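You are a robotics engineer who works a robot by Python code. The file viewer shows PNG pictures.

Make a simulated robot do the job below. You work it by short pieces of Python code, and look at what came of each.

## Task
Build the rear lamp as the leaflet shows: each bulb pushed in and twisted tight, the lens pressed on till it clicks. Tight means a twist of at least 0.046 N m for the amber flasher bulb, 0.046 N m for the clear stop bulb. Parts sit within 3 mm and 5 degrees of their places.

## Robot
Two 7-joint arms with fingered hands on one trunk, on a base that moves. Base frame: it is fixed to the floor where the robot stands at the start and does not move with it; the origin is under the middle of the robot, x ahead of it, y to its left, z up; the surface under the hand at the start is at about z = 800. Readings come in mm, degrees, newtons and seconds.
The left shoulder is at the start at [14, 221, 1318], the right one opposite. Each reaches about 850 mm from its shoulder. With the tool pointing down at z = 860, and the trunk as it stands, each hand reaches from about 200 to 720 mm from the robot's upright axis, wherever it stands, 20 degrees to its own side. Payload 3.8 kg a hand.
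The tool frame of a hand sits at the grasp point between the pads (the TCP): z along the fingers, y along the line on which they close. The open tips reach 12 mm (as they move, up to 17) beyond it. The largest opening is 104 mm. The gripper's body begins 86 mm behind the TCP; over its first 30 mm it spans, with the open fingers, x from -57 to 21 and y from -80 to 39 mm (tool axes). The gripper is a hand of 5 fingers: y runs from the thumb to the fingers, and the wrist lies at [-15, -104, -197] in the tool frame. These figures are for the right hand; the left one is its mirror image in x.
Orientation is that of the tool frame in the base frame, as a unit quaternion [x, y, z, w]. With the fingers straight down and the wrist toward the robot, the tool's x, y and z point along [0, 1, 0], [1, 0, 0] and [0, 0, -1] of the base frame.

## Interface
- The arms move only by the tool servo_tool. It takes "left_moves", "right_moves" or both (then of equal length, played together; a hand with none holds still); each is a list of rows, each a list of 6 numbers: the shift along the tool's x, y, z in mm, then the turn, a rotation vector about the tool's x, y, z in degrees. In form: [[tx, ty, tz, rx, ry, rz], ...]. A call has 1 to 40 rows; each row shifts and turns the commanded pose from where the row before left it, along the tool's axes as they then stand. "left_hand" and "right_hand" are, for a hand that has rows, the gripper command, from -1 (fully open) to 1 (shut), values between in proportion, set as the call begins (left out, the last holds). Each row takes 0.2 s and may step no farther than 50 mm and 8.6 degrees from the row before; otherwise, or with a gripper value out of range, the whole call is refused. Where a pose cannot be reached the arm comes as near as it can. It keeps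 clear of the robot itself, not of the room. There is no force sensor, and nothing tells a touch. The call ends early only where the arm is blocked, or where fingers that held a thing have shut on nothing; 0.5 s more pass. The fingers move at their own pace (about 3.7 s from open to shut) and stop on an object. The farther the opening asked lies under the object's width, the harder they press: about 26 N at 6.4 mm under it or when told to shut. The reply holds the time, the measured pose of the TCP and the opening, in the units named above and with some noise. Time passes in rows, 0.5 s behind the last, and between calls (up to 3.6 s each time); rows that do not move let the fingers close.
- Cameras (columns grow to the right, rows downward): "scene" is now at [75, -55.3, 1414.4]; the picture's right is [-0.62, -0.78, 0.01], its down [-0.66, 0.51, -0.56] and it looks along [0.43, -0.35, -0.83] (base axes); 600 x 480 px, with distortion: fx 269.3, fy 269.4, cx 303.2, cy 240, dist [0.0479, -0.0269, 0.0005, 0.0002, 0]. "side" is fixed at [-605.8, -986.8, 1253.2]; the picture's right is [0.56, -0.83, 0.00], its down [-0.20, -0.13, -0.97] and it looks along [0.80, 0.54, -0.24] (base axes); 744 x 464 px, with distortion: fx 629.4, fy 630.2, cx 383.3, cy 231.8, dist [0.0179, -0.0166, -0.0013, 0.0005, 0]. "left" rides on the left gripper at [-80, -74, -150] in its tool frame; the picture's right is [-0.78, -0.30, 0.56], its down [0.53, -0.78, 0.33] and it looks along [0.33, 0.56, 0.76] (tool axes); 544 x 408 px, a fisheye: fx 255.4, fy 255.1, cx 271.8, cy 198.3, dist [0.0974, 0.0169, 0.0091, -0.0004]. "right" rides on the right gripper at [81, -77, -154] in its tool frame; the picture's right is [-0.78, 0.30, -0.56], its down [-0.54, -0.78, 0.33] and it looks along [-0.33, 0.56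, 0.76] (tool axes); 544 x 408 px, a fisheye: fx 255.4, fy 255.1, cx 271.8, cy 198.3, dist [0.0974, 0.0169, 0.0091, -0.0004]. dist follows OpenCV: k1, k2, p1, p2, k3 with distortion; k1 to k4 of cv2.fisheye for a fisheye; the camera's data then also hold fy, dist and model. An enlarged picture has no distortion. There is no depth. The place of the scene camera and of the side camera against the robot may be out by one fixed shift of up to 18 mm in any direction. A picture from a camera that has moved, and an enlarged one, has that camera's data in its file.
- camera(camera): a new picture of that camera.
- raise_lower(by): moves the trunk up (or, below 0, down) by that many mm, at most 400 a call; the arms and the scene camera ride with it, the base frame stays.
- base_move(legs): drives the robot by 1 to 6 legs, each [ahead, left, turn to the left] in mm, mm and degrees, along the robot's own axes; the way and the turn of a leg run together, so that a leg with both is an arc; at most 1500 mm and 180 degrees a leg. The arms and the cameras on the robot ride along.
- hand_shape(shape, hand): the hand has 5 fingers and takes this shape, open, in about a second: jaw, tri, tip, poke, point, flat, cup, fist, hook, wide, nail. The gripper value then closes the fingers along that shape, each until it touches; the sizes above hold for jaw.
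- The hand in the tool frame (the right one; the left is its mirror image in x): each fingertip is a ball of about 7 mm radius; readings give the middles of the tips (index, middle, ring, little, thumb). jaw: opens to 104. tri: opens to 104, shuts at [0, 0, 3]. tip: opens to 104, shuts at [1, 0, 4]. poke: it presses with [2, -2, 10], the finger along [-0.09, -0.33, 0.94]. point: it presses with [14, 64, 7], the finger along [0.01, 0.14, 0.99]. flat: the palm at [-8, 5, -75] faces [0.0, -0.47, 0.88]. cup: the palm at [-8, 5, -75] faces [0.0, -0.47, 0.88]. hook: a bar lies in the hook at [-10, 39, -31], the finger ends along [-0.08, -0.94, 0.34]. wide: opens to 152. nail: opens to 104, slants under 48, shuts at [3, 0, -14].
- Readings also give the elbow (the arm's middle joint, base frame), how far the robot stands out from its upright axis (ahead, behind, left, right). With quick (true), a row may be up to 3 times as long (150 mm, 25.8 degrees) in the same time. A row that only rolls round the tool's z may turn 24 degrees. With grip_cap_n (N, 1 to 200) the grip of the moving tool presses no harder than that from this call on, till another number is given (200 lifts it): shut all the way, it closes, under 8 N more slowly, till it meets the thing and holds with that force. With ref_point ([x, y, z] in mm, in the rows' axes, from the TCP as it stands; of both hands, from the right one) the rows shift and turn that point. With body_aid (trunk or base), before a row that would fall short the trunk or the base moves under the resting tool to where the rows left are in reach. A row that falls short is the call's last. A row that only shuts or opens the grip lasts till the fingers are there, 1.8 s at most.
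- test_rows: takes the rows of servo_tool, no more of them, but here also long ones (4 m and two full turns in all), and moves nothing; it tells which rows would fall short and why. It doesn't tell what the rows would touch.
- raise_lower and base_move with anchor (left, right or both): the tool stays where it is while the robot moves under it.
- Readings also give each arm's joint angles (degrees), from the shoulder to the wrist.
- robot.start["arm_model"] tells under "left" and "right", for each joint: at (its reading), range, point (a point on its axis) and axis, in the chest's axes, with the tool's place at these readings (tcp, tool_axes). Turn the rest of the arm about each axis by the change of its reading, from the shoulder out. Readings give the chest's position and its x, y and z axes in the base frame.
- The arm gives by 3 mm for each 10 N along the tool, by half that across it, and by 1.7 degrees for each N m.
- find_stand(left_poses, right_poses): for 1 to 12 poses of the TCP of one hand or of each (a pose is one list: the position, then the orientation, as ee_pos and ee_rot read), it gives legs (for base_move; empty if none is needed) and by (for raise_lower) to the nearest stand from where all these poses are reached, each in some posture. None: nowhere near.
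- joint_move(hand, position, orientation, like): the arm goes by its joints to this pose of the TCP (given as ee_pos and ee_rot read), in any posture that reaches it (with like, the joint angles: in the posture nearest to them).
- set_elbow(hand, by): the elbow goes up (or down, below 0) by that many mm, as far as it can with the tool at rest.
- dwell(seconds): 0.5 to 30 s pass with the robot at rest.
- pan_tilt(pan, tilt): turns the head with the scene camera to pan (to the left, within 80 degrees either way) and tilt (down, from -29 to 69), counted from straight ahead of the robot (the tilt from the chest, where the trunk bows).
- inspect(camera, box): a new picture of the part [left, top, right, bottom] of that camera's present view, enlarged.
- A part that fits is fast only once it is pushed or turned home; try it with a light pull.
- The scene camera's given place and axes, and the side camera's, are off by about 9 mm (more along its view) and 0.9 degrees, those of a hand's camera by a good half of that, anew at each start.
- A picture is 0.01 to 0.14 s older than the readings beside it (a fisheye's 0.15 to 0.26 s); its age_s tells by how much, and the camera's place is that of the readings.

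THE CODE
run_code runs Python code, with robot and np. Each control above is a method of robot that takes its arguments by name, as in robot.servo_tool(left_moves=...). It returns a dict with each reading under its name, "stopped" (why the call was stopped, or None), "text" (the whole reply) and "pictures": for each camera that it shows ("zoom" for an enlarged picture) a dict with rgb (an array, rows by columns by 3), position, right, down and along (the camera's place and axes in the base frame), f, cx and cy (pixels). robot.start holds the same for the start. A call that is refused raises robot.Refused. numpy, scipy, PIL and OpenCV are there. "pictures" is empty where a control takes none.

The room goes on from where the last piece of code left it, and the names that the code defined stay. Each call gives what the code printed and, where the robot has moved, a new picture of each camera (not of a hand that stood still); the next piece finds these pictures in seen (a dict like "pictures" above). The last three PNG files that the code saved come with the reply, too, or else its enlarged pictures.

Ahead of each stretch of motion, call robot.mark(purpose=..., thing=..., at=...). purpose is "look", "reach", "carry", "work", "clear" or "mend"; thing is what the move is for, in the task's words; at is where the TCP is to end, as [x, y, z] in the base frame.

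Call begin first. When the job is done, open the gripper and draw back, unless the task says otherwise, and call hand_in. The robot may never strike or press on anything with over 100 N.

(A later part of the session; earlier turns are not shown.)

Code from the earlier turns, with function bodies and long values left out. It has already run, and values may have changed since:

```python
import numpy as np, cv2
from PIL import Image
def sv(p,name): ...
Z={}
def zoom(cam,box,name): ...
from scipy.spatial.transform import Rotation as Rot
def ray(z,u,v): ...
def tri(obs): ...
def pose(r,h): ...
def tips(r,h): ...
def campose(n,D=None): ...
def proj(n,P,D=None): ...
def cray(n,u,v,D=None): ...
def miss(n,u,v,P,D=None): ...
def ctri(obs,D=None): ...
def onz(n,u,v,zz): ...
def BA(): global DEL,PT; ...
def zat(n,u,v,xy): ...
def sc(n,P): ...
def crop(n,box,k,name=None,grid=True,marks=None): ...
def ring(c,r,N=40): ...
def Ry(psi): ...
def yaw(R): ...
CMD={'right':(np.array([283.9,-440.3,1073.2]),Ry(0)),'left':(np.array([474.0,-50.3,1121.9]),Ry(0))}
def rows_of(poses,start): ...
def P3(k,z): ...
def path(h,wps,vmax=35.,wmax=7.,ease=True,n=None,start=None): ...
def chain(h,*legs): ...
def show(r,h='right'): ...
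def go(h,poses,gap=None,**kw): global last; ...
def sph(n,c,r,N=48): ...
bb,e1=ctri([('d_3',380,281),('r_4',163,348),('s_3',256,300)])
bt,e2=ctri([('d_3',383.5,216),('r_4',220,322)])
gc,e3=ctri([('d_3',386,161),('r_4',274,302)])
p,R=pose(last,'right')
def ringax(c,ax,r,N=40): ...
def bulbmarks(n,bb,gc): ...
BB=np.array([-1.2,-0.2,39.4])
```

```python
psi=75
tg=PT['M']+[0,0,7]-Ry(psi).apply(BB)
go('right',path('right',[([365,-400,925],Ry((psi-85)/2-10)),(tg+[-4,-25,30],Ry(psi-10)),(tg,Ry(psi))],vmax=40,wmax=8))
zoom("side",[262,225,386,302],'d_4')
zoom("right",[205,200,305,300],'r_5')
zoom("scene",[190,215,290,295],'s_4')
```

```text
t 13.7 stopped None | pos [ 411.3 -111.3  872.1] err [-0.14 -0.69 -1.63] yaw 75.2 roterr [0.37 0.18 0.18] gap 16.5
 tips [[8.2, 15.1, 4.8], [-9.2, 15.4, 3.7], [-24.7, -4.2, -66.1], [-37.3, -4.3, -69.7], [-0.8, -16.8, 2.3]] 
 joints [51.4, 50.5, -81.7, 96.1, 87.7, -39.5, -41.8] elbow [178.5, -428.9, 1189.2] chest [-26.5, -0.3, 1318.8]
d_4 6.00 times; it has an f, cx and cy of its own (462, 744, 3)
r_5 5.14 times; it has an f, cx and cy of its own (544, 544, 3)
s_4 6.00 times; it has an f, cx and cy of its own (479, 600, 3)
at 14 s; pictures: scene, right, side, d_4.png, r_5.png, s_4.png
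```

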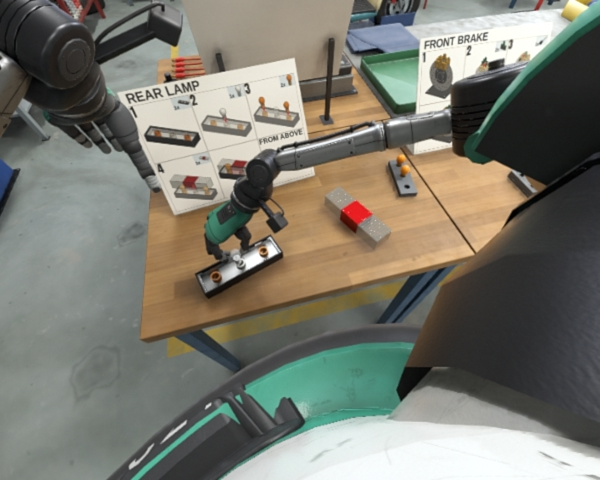

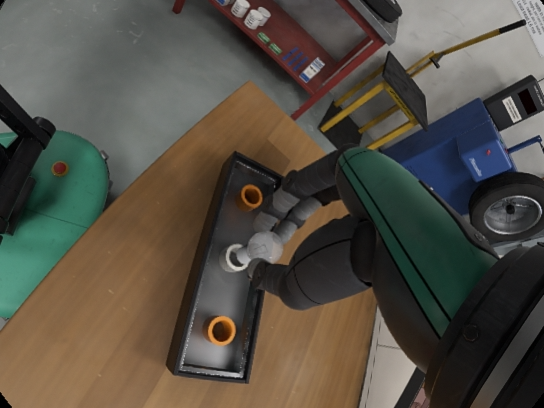

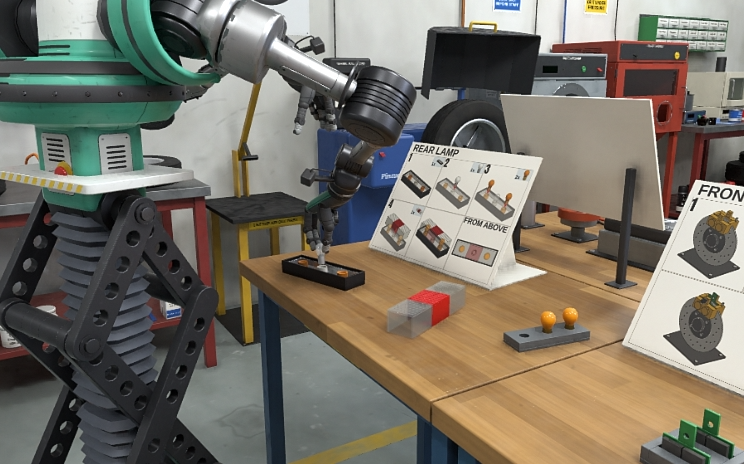

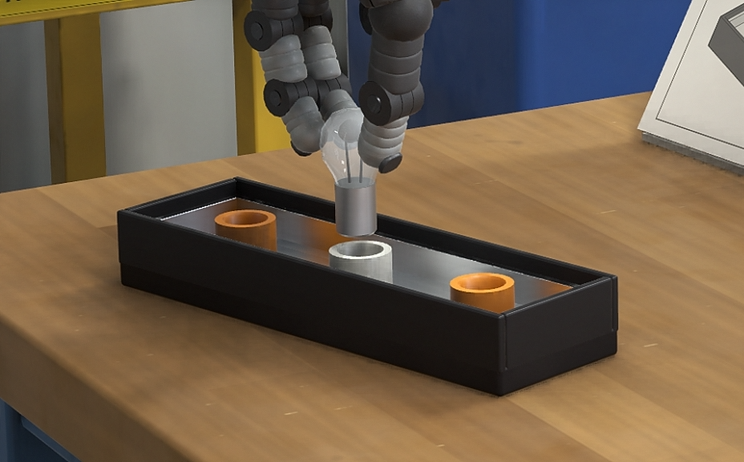

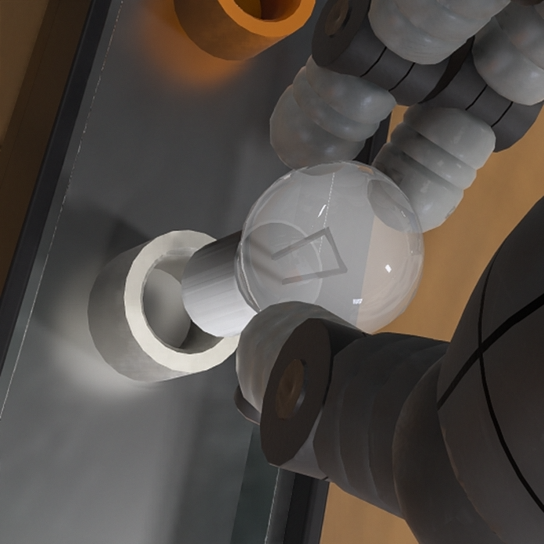

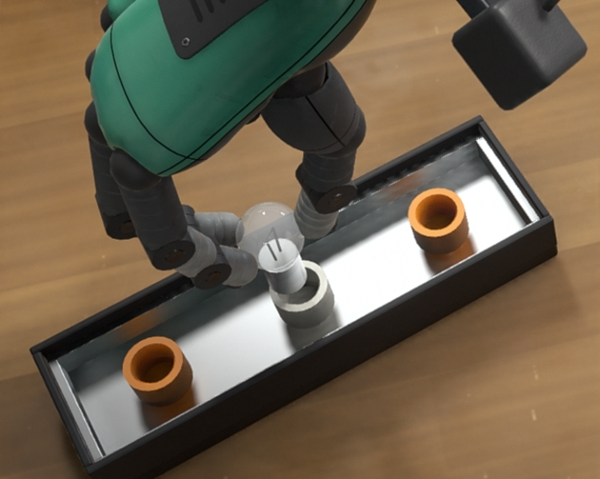

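```python
from scipy.ndimage import map_coordinates, gaussian_filter
def escore(n,uv,nrm,sig=0.8):
    im=Z[n].setdefault('_g',None)
    if im is None:
        im=np.stack([gaussian_filter(Z[n]['rgb'][...,c].astype(float),sig) for c in range(3)]);Z[n]['_g']=im
    a=uv+nrm;b=uv-nrm
    g=np.sqrt(sum((map_coordinates(im[c],[a[...,1],a[...,0]],order=1,mode='nearest')-map_coordinates(im[c],[b[...,1],b[...,0]],order=1,mode='nearest'))**2 for c in range(3)))
    return np.sqrt(g)
def fit2d(n,curves,rng=8):
    U=[];Nn=[]
    for c in curves:
        uv=proj(n,c);t=np.gradient(uv,axis=0);t/=np.linalg.norm(t,axis=1)[:,None];U.append(uv);Nn.append(np.stack([-t[:,1],t[:,0]],1))
    U=np.vstack(U);Nn=np.vstack(Nn)
    g=np.arange(-rng,rng+.01,0.25);sh=np.stack(np.meshgrid(g,g),-1).reshape(-1,2)
    s=escore(n,U[None]+sh[:,None],Nn[None]).mean(1);i=s.argmax()
    return sh[i],U+sh[i]
def capcurves(n,bb,ax=np.array([0,0,1.]),r=7.5,L=17):
    o,_=campose(n);d=o-bb;d-=ax*(d@ax);d/=np.linalg.norm(d);s=np.cross(ax,d)
    t=np.linspace(-np.pi/2,np.pi/2,30);h=np.linspace(0,L,20)
    return [bb+r*(np.outer(np.cos(t),d)+np.outer(np.sin(t),s)),bb+r*s+np.outer(h,ax),bb-r*s+np.outer(h,ax)]
def sockcurves(c): return [ring(c,11.7,60),ring(c,8.45,50)]
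def panel(items,name,size=480):
    ims=[]
    for n,c,half,sets in items:
        k=size/(2*half);M=np.array([[k,0,size/2-k*c[0]],[0,k,size/2-k*c[1]]])
        im=cv2.warpAffine(Z[n]['rgb'],M,(size,size),flags=cv2.INTER_CUBIC)
        for uv,col in sets:
            for q in uv: cv2.circle(im,(int(round(k*(q[0]-c[0])+size/2)),int(round(k*(q[1]-c[1])+size/2))),1,col,-1)
        ims.append(im)
    Image.fromarray(np.hstack(ims)).save(name+'.png')
def align(names,sock,bb,ax=np.array([0,0,1.]),mm=2.5):
    os_,ob,items=[],[],[]
    for n in names:
        s=sc(n,sock)
        a,ua=fit2d(n,sockcurves(sock),mm/s);b,ub=fit2d(n,capcurves(n,bb,ax),mm/s)
        os_.append((n,*(proj(n,sock)+a)));ob.append((n,*(proj(n,bb)+b-a)))
        print(n,'socket shift mm',a*s,'bulb shift',b*s)
        items.append((n,proj(n,bb+[0,0,6]),26/s,[(ua,(0,0,255)),(ub,(255,0,0))]))
    q,e=ctri(ob);print('socket',ctri(os_),'foot rel. socket',q-sock,e);panel(items,'al');return q-sock
p,R=pose(last,'right')
off=align(['d_4','r_5','s_4'],PT['M'],p+R.apply(BB))
```

```text
d_4 socket shift mm [0.17 0.26] bulb shift [-1.3  -2.04]
r_5 socket shift mm [ 0.18 -0.11] bulb shift [-2.5   1.03]
s_4 socket shift mm [-0.11 -0.51] bulb shift [1.38 2.47]
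socket (array([ 412.95, -111.11,  827.12]), [0.2, 0.2, 0.3]) foot rel. socket [-4.3  -1.29  7.9 ] [1.1, 1.5, 2.0]
at 14 s; pictures: al.png
```

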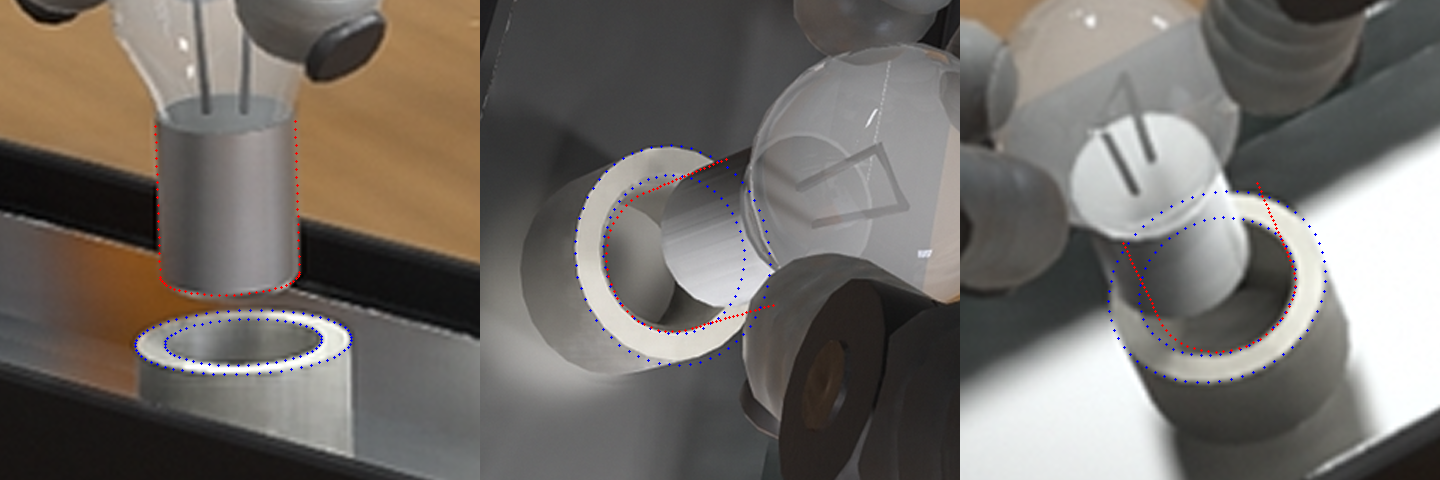

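```python
off=align(['d_4','r_5','s_4'],PT['M'],p+R.apply(BB)+[-0.3,1.5,2],mm=1.5)
print(p+R.apply(BB)-PT['M'])
```

```text
d_4 socket shift mm [0.16 0.25] bulb shift [0.06 0.06]
r_5 socket shift mm [ 0.16 -0.12] bulb shift [0.61 1.22]
s_4 socket shift mm [-0.11 -0.51] bulb shift [-1.5 -1.1]
socket (array([ 412.92, -111.11,  827.13]), [0.2, 0.2, 0.3]) foot rel. socket [0.43 1.18 7.16] [0.7, 1.2, 0.8]
[-0.27 -0.43  5.36]
at 14 s; pictures: al.png
```

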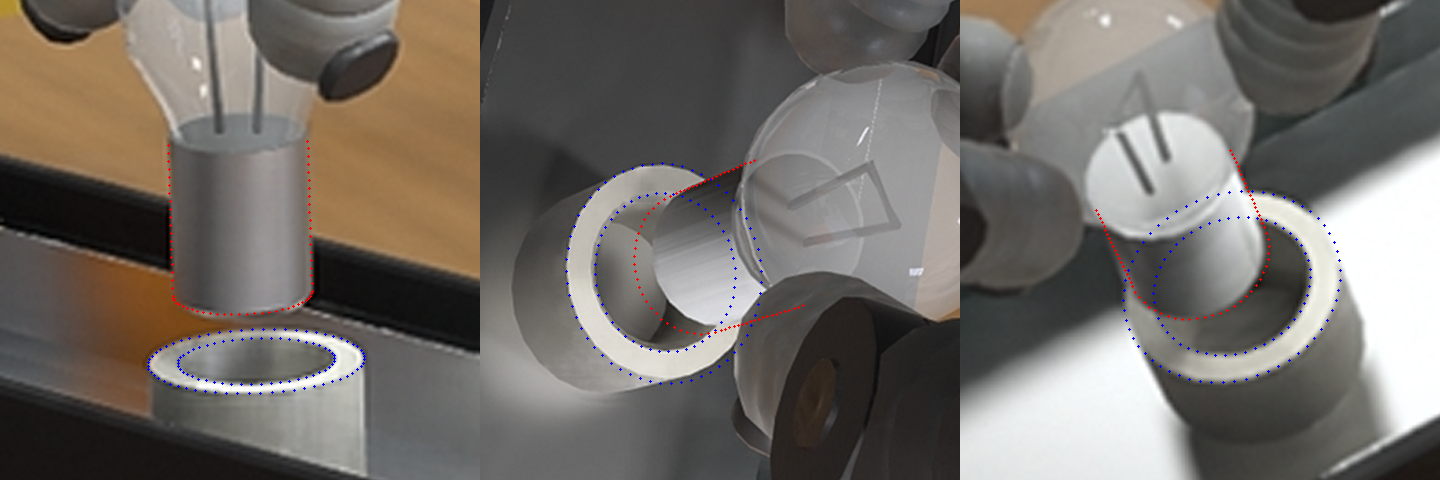

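```python
off=align(['d_4','r_5','s_4'],PT['M'],PT['M']+[1.5,2.5,7.3],mm=1.2)
```

```text
d_4 socket shift mm [0.18 0.18] bulb shift [-0.19  0.73]
r_5 socket shift mm [ 0.18 -0.15] bulb shift [0.34 1.19]
s_4 socket shift mm [-0.11 -0.5 ] bulb shift [ 0.29 -0.7 ]
socket (array([ 412.91, -111.11,  827.2 ]), [0.2, 0.2, 0.3]) foot rel. socket [1.57 1.99 6.93] [0.8, 0.8, 0.1]
at 14 s; pictures: al.png
```

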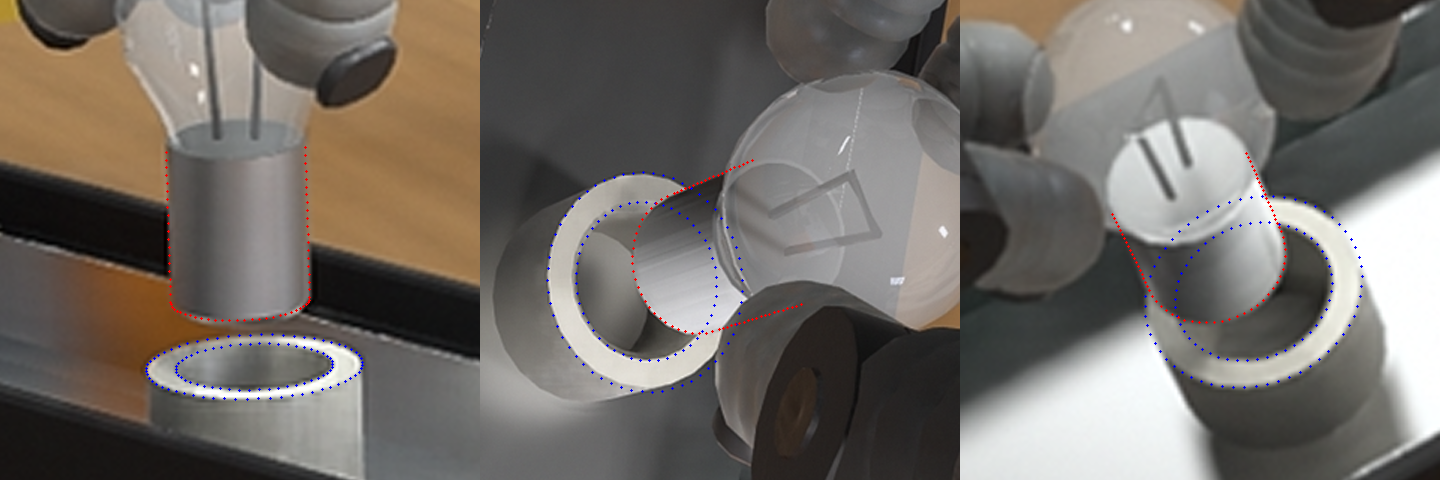

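```python
print('now',R.inv().apply(Z['r_5']['position']-p),R.inv().apply(Z['r_5']['along'])*100)
R4=Rot.from_rotvec(np.radians([0.11,0.12,-0.19]))*Ry(-85)
print('r_4',R4.inv().apply(Z['r_4']['position']-[328.5,-617.2,898.7]),R4.inv().apply(Z['r_4']['along'])*100)
R1=Rot.from_rotvec(np.radians([0.11,0.12,0.39]))*Ry(-85)
print('r_1',R1.inv().apply(Z['r_1']['position']-[328.2,-618.5,874.5]),R1.inv().apply(Z['r_1']['along'])*100)
zoom("right",[215,190,315,290],'r_6')
Image.fromarray(np.hstack([Z['r_4']['rgb'],Z['r_6']['rgb']])).save('cmp.png')
zoom("left",[370,240,470,340],'l_4')
print(last['text'])
```

```text
now [  81.47  -74.41 -154.32] [-33.6   55.4   76.16]
r_4 [  82.38  -77.66 -153.5 ] [-33.4   55.66  76.06]
r_1 [  83.23  -76.52 -155.1 ] [-33.46  55.55  76.13]
r_6 5.22 times; it has an f, cx and cy of its own (544, 544, 3)
l_4 3.70 times; it has an f, cx and cy of its own (544, 544, 3)
time_s: 13.7
left_ee_pos: [474.7, -50.7, 1121.7]
left_ee_rot: [0.707, 0.707, 0.0, 0.001]
left_finger_gap: 103.5
left_shape: jaw
left_fingertips: [[-5.8, 59.0, 3.5], [11.5, 58.7, 3.6], [27.7, 59.5, 0.3], [43.5, 57.7, -19.3], [-0.1, -58.9, 1.8]]
left_joint angles: [59.1, 9.8, -58.5, 101.6, 23.9, -103.9, 62.0]
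left_elbow: [272.7, 245.2, 1179.1]
right_ee_pos: [411.3, -111.3, 872.1]
right_ee_rot: [0.129, 0.992, 0.003, -0.002]
right_finger_gap: 16.5
right_shape: tri
right_fingertips: [[8.2, 15.1, 4.8], [-9.2, 15.4, 3.7], [-24.7, -4.2, -66.1], [-37.3, -4.3, -69.7], [-0.8, -16.8, 2.3]]
right_joint angles: [51.4, 50.5, -81.7, 96.1, 87.7, -39.5, -41.8]
right_elbow: [178.5, -428.9, 1189.2]
right joints allow a turn about the tool's z of: [190.0, -150.0]
trunk travel left (down, up): [-388.0, 68.0]
robot x, y, heading: [3.0, -1.1, 0.1]
stands out: [550.0, 316.0, 309.0, 498.0]
chest position: [-26.5, -0.3, 1318.8]
chest axes: [[0.9999, 0.0, -0.0135], [0.0, 1.0, 0.0], [0.0135, 0.0, 0.9999]]
head pan, tilt: [-38.4, 55.7]
at 14 s; pictures: r_6.png, cmp.png, l_4.png
```

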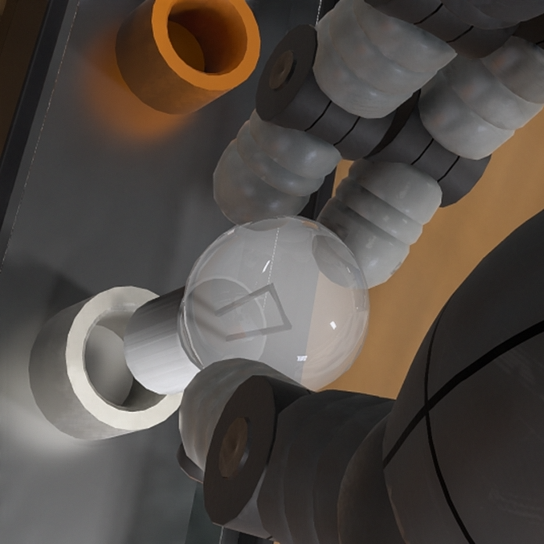

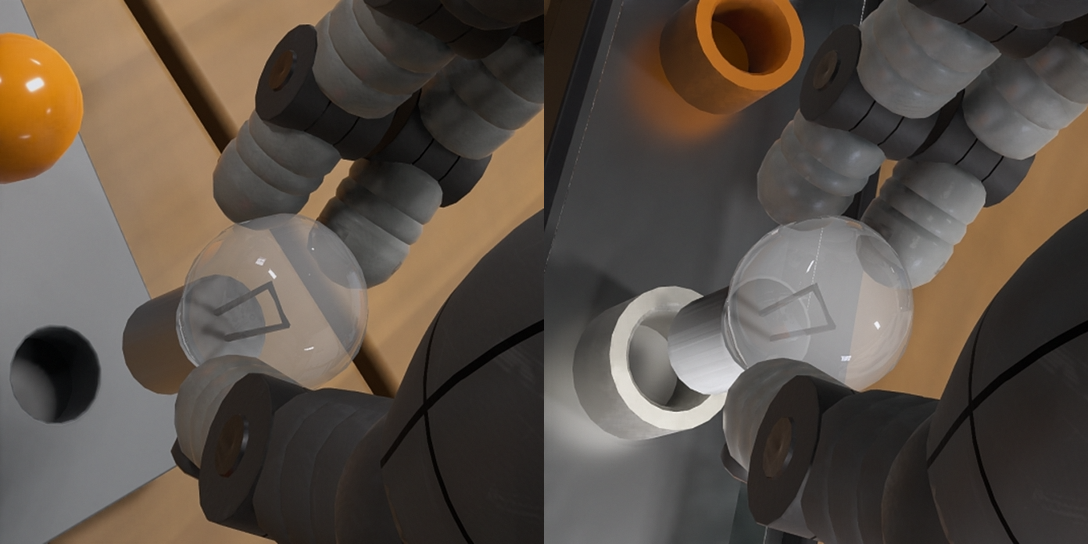

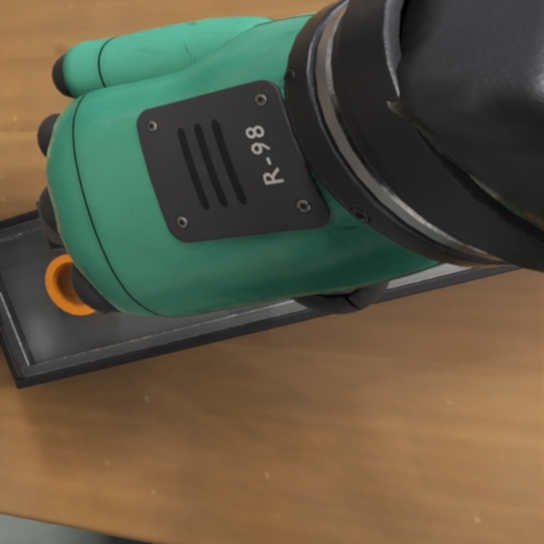

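```python
def nomR(z):
    M=np.array([z['right'],z['down'],z['along']]).T;return Rot.from_matrix(M)
RC=Ry(0).inv()*nomR(Z['r_h']);TC=Ry(0).inv().apply(Z['r_h']['position']-np.array([283.9,-440.3,1073.2]))
def hand(z):
    if isinstance(z,str): z=Z[z]
    R=nomR(z)*RC.inv();return z['position']-R.apply(TC),R
for n,c in [('r_1',(np.array([329.11,-618.51,875]),Ry(-85))),('r_3',(np.array([329.13,-616.05,843.78]),Ry(-85))),('r_4',(np.array([329.13,-616.05,898.78]),Ry(-85))),('r_5',CMD['right']),('r_6',CMD['right'])]:
    q,Q=hand(n);print(n,q-c[0],np.degrees((Q*c[1].inv()).as_rotvec()))
off=align(['d_4','r_6','s_4'],PT['M'],PT['M']+[1.4,1.6,7.],mm=1.2)
q,Q=hand('r_6');print(Q.inv().apply(PT['M']+off-q)); q,Q=hand('r_4');print(Q.inv().apply(bb-q))
```

```text
r_1 [0.07 0.77 1.57] [0.1  0.16 0.4 ]
r_3 [0.21 1.67 1.31] [ 0.05  0.12 -0.11]
r_4 [-0.48  0.43  0.47] [ 0.03  0.15 -0.12]
r_5 [ 1.06  0.14 -0.37] [0.3  0.12 0.1 ]
r_6 [ 1.06  0.14 -0.37] [0.3  0.12 0.1 ]
d_4 socket shift mm [0.18 0.18] bulb shift [-0.74  0.27]
r_6 socket shift mm [ 0.12 -0.16] bulb shift [0.68 0.32]
s_4 socket shift mm [-0.11 -0.5 ] bulb shift [-0.6 -0.4]
socket (array([ 412.88, -111.11,  827.2 ]), [0.1, 0.3, 0.3]) foot rel. socket [1.62 1.95 6.9 ] [0.8, 0.8, 0.1]
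[-1.4   1.51 39.14]
[-1.61  1.32 39.93]
at 14 s; pictures: al.png
```

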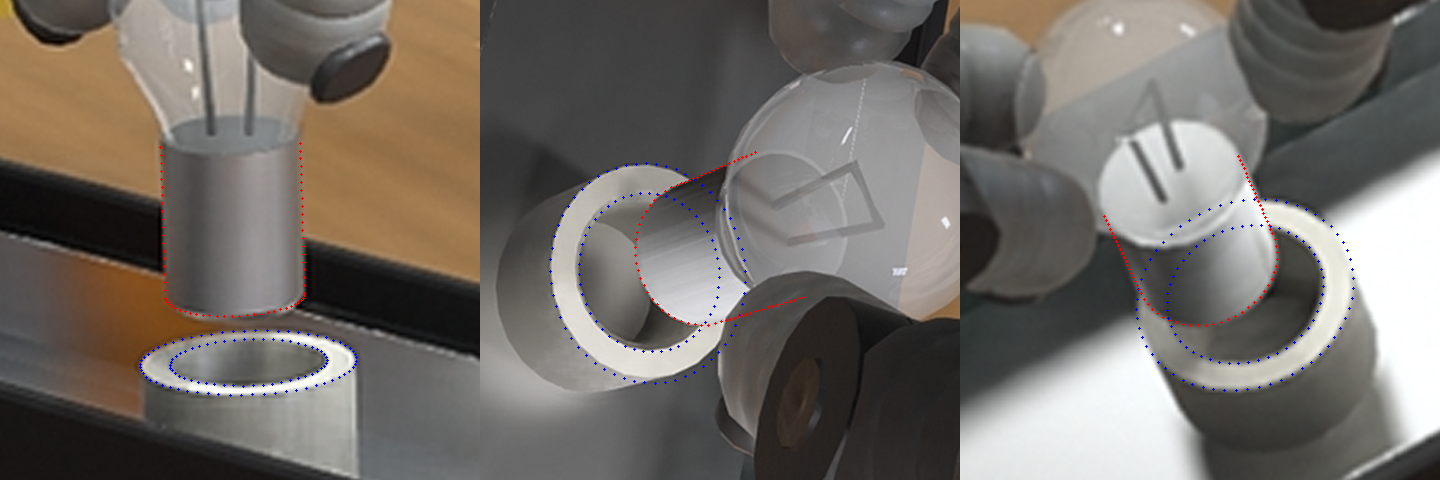

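```python
cnt=[10]
def look(sock=None,dwell=True,rbox=[205,200,305,300]):
    global last
    if dwell: last=robot.dwell(seconds=0.5)
    cnt[0]+=1;i=cnt[0];ns=['d_%d'%i,'r_%d'%i,'s_%d'%i]
    for cam,box,n in zip(['side','right','scene'],[[262,225,386,302],rbox,[190,215,290,295]],ns):
        Z[n]=robot.inspect(camera=cam,box=box)['pictures']['zoom']
    q,Q=hand(ns[1]);print(ns,'hand by camera',q,'minus cmd',q-CMD['right'][0],np.degrees((Q*CMD['right'][1].inv()).as_rotvec()))
    return ns
ns=look()
off=align(ns,PT['M'],PT['M']+[1.2,1.8,7.3],mm=1.2)
```

```text
['d_11', 'r_11', 's_11'] hand by camera [ 411.95 -111.7   874.59] minus cmd [ 0.51 -1.08  0.85] [0.39 0.1  0.11]
d_11 socket shift mm [0.18 0.27] bulb shift [0.18 0.09]
r_11 socket shift mm [0.07 1.17] bulb shift [1.01 1.17]
s_11 socket shift mm [-0.21 -0.6 ] bulb shift [-0.6 -0.8]
socket (array([ 413.04, -111.55,  827.02]), [0.5, 0.6, 0.4]) foot rel. socket [1.83 2.06 7.34] [0.2, 0.3, 0.2]
at 14 s; pictures: scene, side, al.png
```

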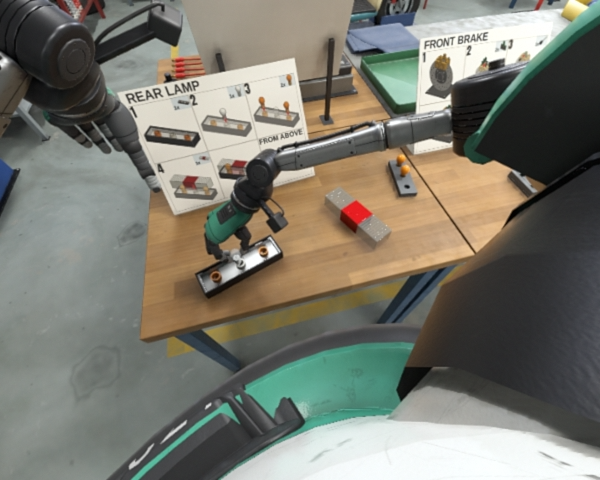

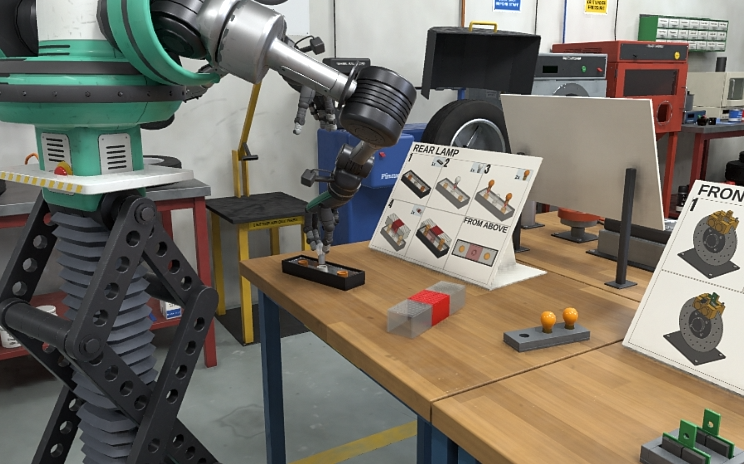

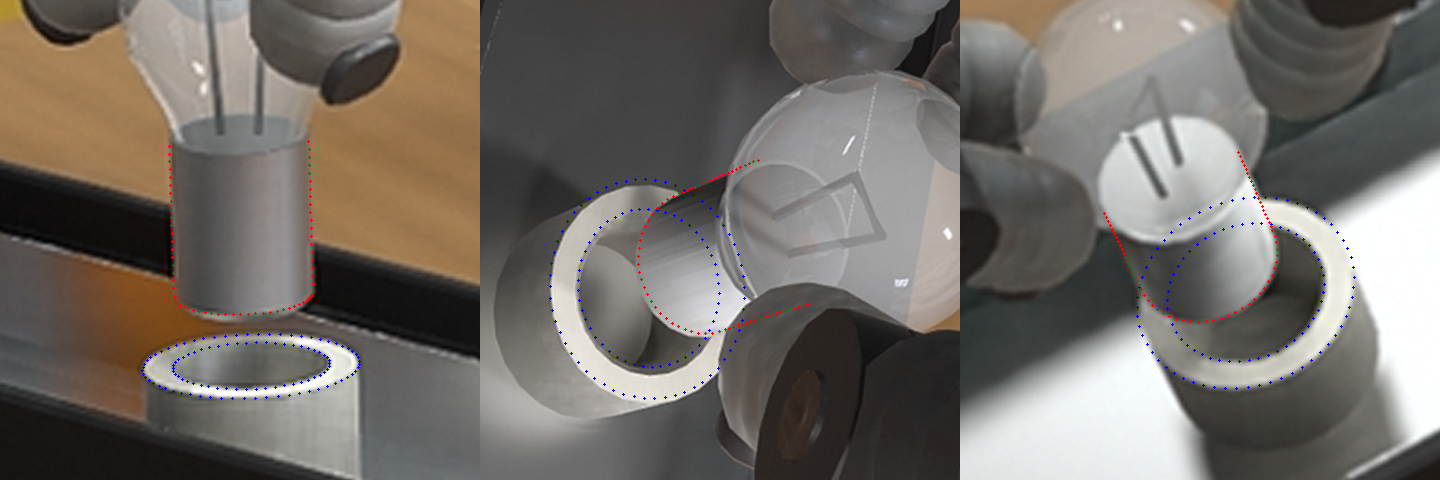

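```python
def sockcurves(c): return [ring(c,11.6,60),ring(c,8.4,50)]
def uvn(n,curves):
    U=[];Nn=[]
    for c in curves:
        uv=proj(n,c);t=np.gradient(uv,axis=0);t/=np.linalg.norm(t,axis=1)[:,None];U.append(uv);Nn.append(np.stack([-t[:,1],t[:,0]],1))
    return np.vstack(U),np.vstack(Nn)
def align(names,sock,bb,ax=np.array([0,0,1.]),mm=2.0):
    g=np.arange(-mm,mm+.01,0.2);G=np.stack(np.meshgrid(g,g,g),-1).reshape(-1,3);tot=np.zeros(len(G));dat=[]
    for n in names:
        s=sc(n,sock);a,ua=fit2d(n,sockcurves(sock),(3 if n[0]=='r' else 1.6)/s)
        U,Nn=uvn(n,capcurves(n,bb,ax));sh=proj(n,bb+G)-proj(n,bb)+a
        tot+=escore(n,U[None]+sh[:,None],Nn[None]).mean(1);dat.append((n,s,ua,U,sh));print(n,'socket shift mm',a*s)
    i=tot.argmax();q=bb+G[i]
    panel([(n,proj(n,q+[0,0,6]),26/s,[(ua,(0,0,255)),(U+sh[i],(255,0,0))]) for n,s,ua,U,sh in dat],'al')
    print('foot rel. socket',q-sock,'search offset',G[i]);return q-sock
off=align(ns,PT['M'],PT['M']+[1.2,1.8,7.3])
```

```text
d_11 socket shift mm [0.15 0.24]
r_11 socket shift mm [0.03 1.87]
s_11 socket shift mm [-0.01 -0.51]
foot rel. socket [1.8 2.2 7.3] search offset [ 0.6  0.4 -0. ]
at 14 s; pictures: al.png
```

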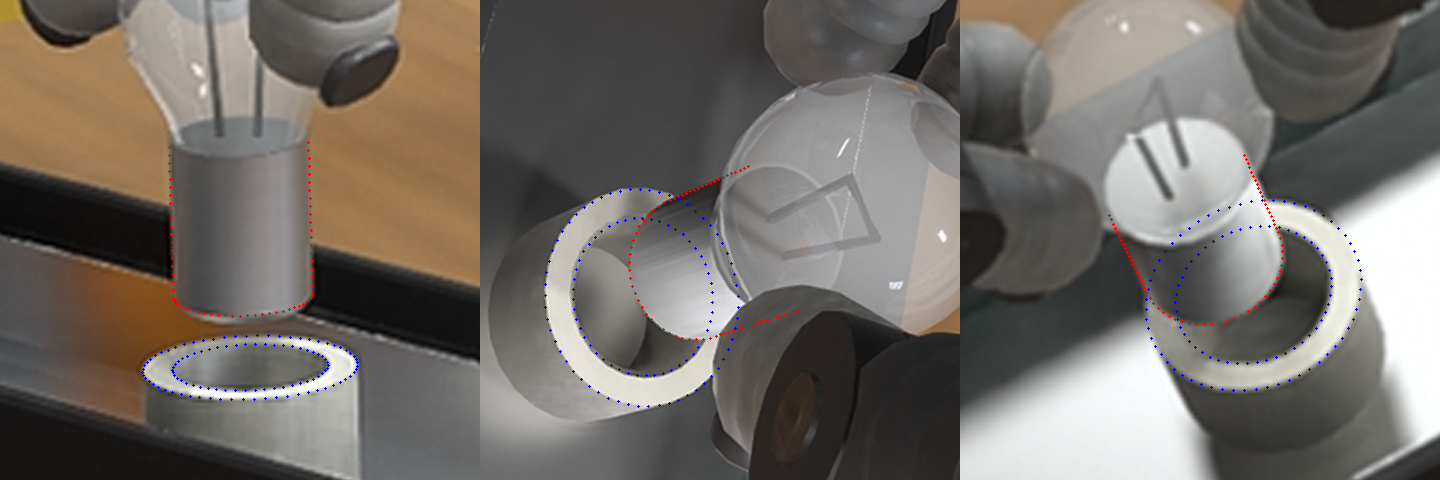

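```python
p=CMD['right'][0]
go('right',[(p+[-1.4,-1.7,-2.5],Ry(75)),(p+[-1.8,-2.2,-5],Ry(75))])
ns=look()
off=align(ns,PT['M'],PT['M']+[0,0,2.6],mm=1.4)
```

```text
t 15.1 stopped None | pos [ 410.1 -112.4  868.3] err [ 0.46  0.41 -0.43] yaw 75.1 roterr [ 0.34 -0.04  0.07] gap 16.6
 tips [[8.2, 15.1, 4.8], [-9.2, 15.4, 3.7], [-24.7, -4.2, -66.1], [-37.3, -4.3, -69.7], [-0.2, -16.6, 2.4]] 
 joints [50.9, 50.8, -81.7, 96.0, 87.8, -38.9, -42.4] elbow [176.6, -429.3, 1189.4] chest [-26.6, -0.4, 1318.8]
['d_12', 'r_12', 's_12'] hand by camera [ 410.69 -114.59  870.21] minus cmd [ 1.05 -1.78  1.48] [0.53 0.05 0.01]
d_12 socket shift mm [0.15 0.24]
r_12 socket shift mm [0.98 2.28]
s_12 socket shift mm [-0.11 -0.41]
foot rel. socket [-0.4 -0.2  2.6] search offset [-0.4 -0.2 -0. ]
at 16 s; pictures: scene, right, side, al.png
```

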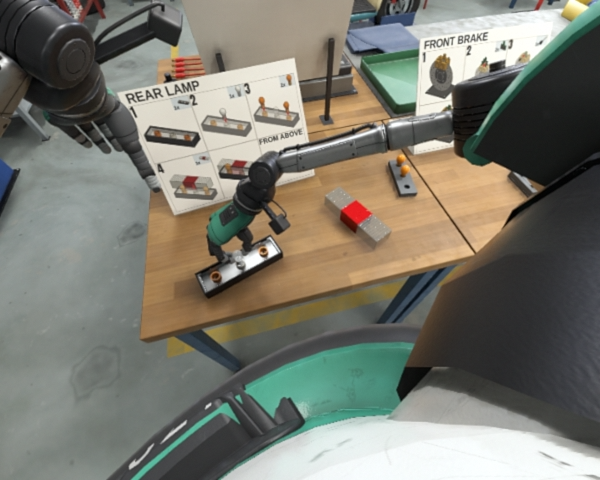

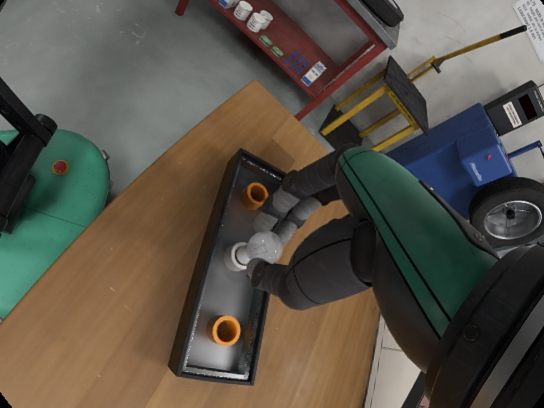

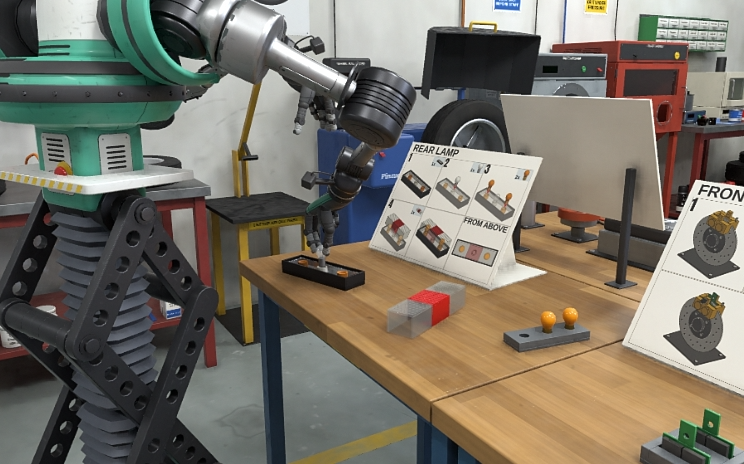

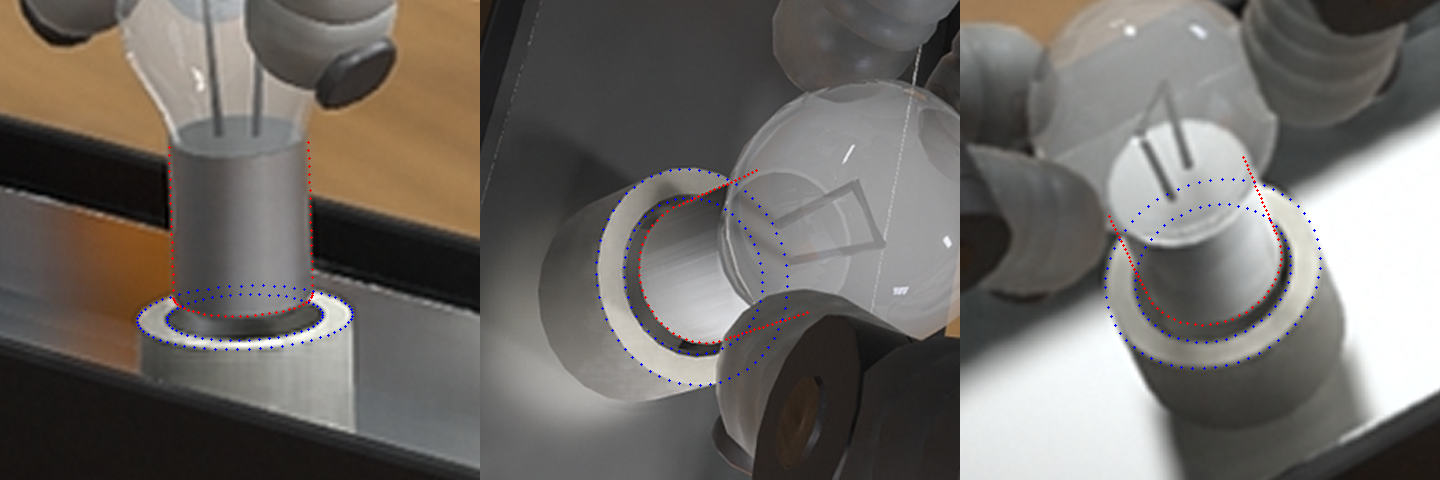

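```python
print('px per mm z',proj('s_h',PT['M'])-proj('s_h',PT['M']-[0,0,1]))
p=CMD['right'][0]+[0.3,0.15,0]
robot.mark(purpose="work",thing="clear stop bulb",at=[float(a) for a in p+[0,0,-19]])
go('right',[(p+[0,0,-dz],Ry(75)) for dz in (3,7,11,14.5,17.5)])
ns0=ns;ns=look()
def trio(ns,P,half=32,name='tr',size=480): panel([(n,proj(n,P),half/sc(n,P),[]) for n in ns],name,size)
trio(ns,PT['M']+[0,0,14])
Image.fromarray(np.hstack([Z[ns0[1]]['rgb'],Z[ns[1]]['rgb']])).save('cmp.png')
```

```text
px per mm z [-0.48 -1.06]
t 17.2 stopped None | pos [ 409.7 -112.3  852.5] err [-0.24  0.36  1.27] yaw 75.1 roterr [-0.11  0.01  0.07] gap 16.5
 tips [[8.6, 14.1, 3.7], [-9.2, 15.4, 3.7], [-24.7, -4.2, -66.1], [-37.3, -4.3, -69.7], [-0.5, -18.2, 2.8]] 
 joints [51.2, 49.3, -84.1, 93.5, 88.2, -37.1, -43.5] elbow [180.6, -422.2, 1188.6] chest [-27.0, -0.2, 1318.8]
['d_13', 'r_13', 's_13'] hand by camera [ 411.63 -112.87  853.16] minus cmd [ 1.69 -0.21  1.93] [ 0.03 -0.07  0.1 ]
at 18 s; pictures: scene, right, side, tr.png, cmp.png
```

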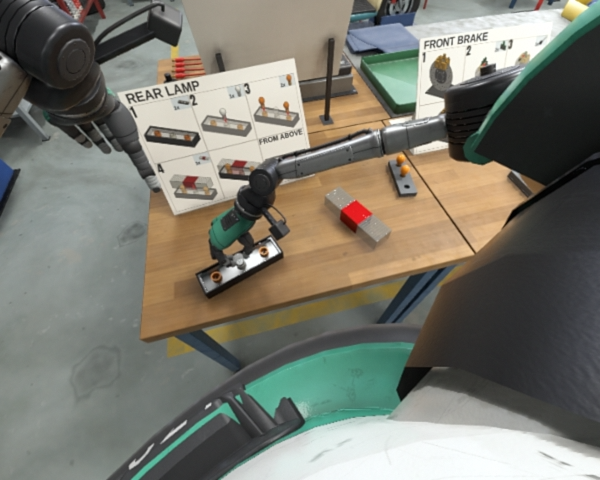

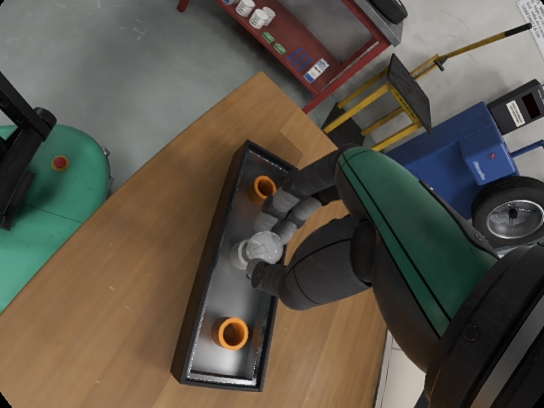

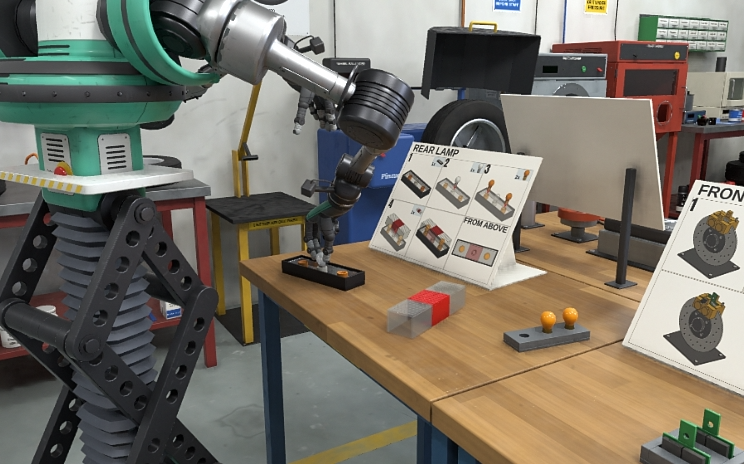

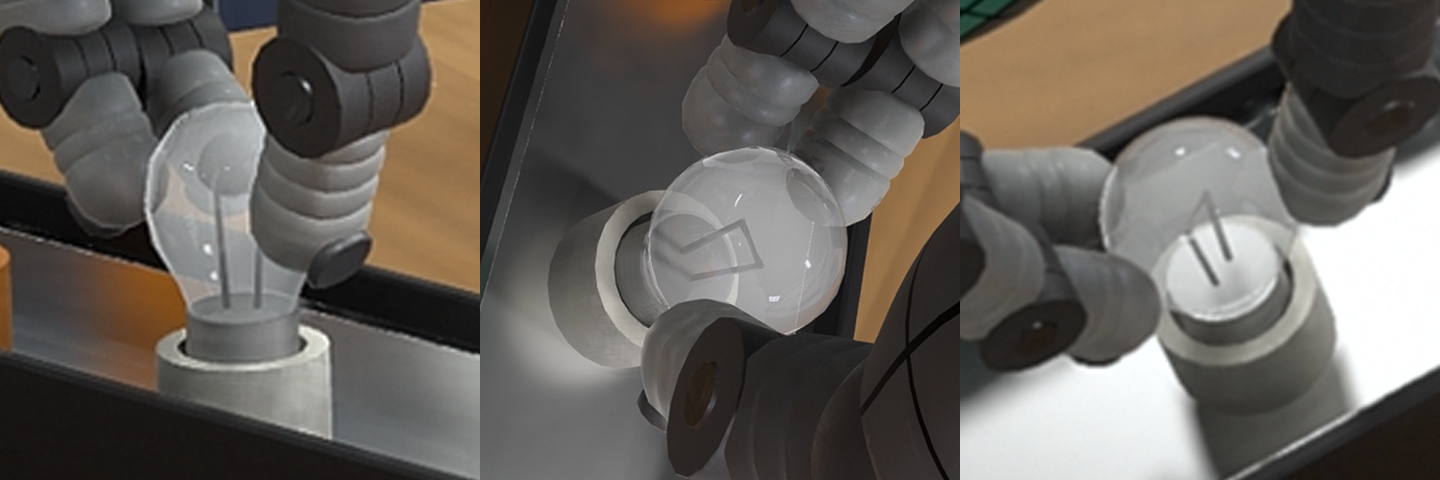

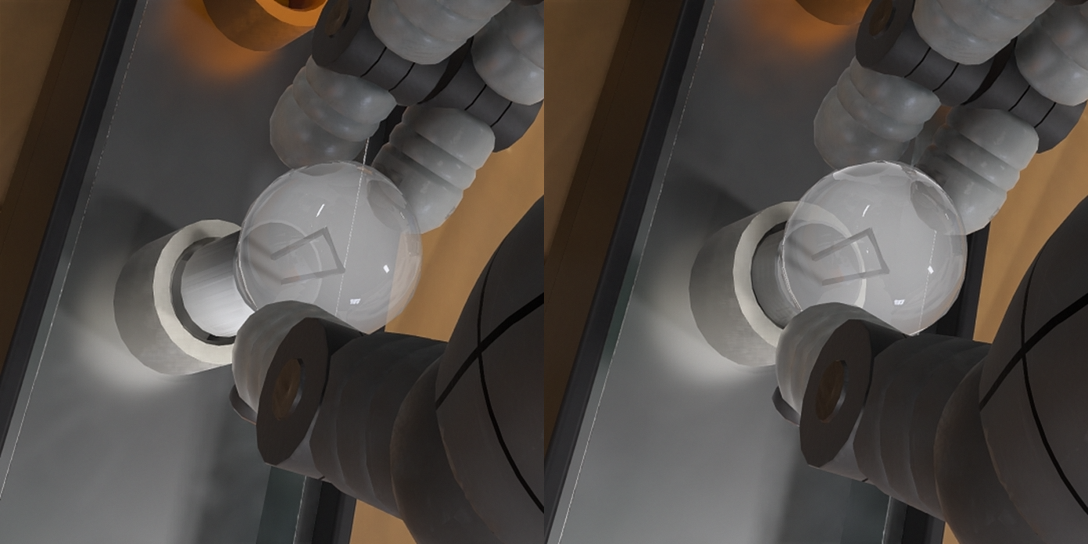

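```python
zoom("right",[195,300,265,370],'r_B')
a,ua=fit2d('r_B',sockcurves(PT['B']),3/sc('r_B',PT['B']))
cols=[(255,0,0),(0,255,0),(0,255,255)]
it=[('r_B',proj('r_B',PT['B']-[0,0,6])+a,17/sc('r_B',PT['B']),[(ua,(0,0,255))]+[(proj('r_B',ring(PT['B']-[0,0,d],8.4))+a,c) for d,c in zip((12,14,16),cols)])]
a,ua=fit2d('r_11',sockcurves(PT['M']),3/sc('r_11',PT['M']))
it+=[('r_11',proj('r_11',PT['M']-[0,0,6])+a,17/sc('r_11',PT['M']),[(ua,(0,0,255))]+[(proj('r_11',ring(PT['M']-[0,0,d],r_))+a,c) for d,c in zip((12,14,16),cols) for r_ in (8.4,11.6)])]
panel(it,'depth',700)
def captop(n,sock,h0,rng=2.5):
    s=sc(n,sock);a,ua=fit2d(n,sockcurves(sock),0.8/s)
    c=sock+[0,0,h0];U,Nn=uvn(n,[ring(c,7.5,50)]);g=np.arange(-rng,rng,0.1);G=np.stack(np.meshgrid(np.arange(-1.5,1.5,.1),g),-1).reshape(-1,2)
    rt=campose(n)[1][:,0];sh=proj(n,c+np.outer(G[:,0],rt)+np.outer(G[:,1],[0,0,1]))-proj(n,c)+a
    i=escore(n,U[None]+sh[:,None],Nn[None]).mean(1).argmax();return round(h0+G[i,1],2),round(G[i,0],2)
print(captop('d_12',PT['M'],20.5),captop('d_13',PT['M'],5))
```

```text
r_B 6.00 times; it has an f, cx and cy of its own (544, 544, 3)
(np.float64(20.5), np.float64(-0.1)) (np.float64(5.4), np.float64(0.0))
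at 18 s; pictures: r_B.png, depth.png
```

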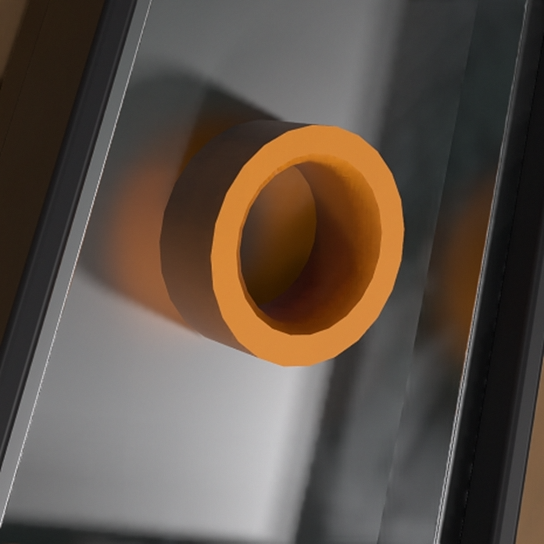

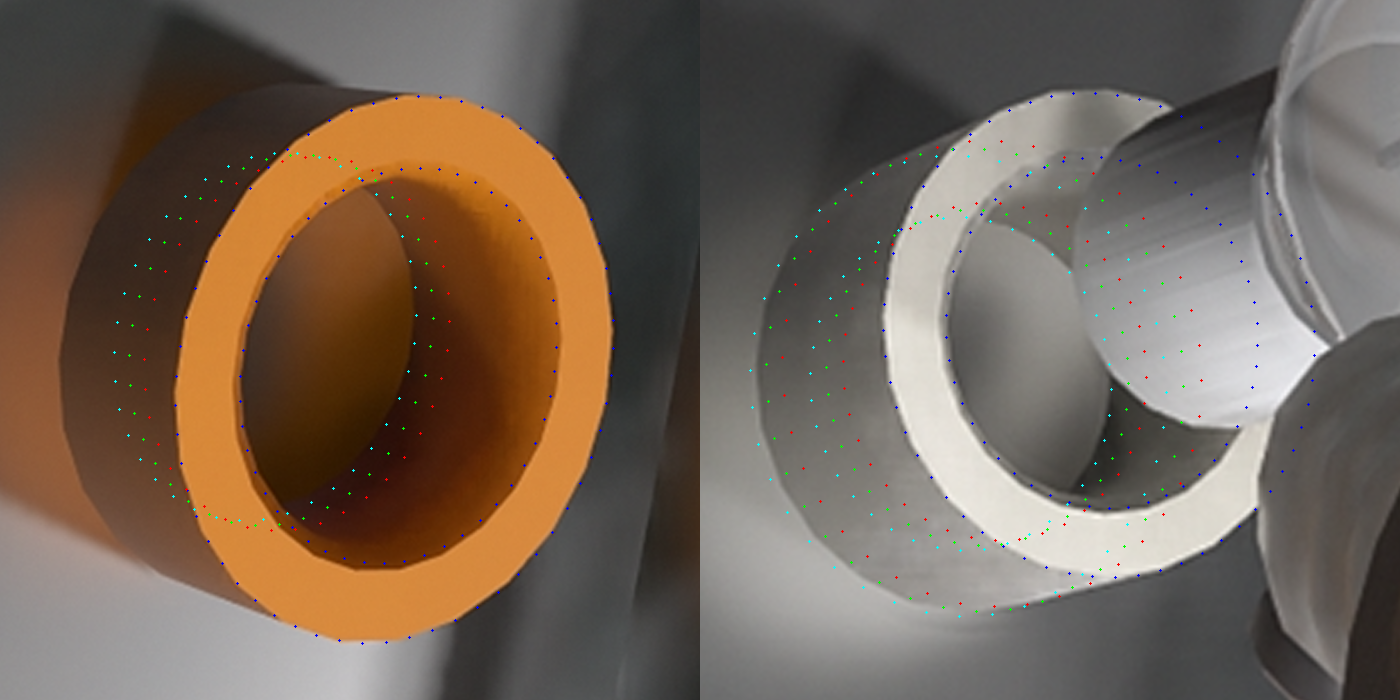

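```python
p=CMD['right'][0]
go('right',[(p+[0,0,-dz],Ry(75)) for dz in (1,2)])
ns0=ns;ns=look()
print(captop(ns[0],PT['M'],4.5))
trio(ns,PT['M']+[0,0,14])
Image.fromarray(np.hstack([Z[ns0[1]]['rgb'],Z[ns[1]]['rgb']])).save('cmp.png')
```

```text
t 18.4 stopped None | pos [ 409.7 -112.3  852.2] err [-0.24  0.36  2.97] yaw 75.1 roterr [-0.01 -0.11  0.07] gap 17.0
 tips [[8.6, 14.1, 3.7], [-9.4, 15.5, 3.0], [-24.7, -4.2, -66.1], [-37.3, -4.3, -69.7], [-0.5, -18.2, 2.8]] 
 joints [51.1, 49.3, -84.0, 93.5, 88.3, -37.0, -43.7] elbow [180.6, -422.2, 1188.6] chest [-27.4, 0.7, 1318.2]
['d_14', 'r_14', 's_14'] hand by camera [ 412.31 -113.28  853.41] minus cmd [ 2.37 -0.62  4.18] [ 0.03 -0.16  0.15]
(np.float64(5.4), np.float64(0.0))
at 19 s; pictures: scene, side, tr.png, cmp.png
```

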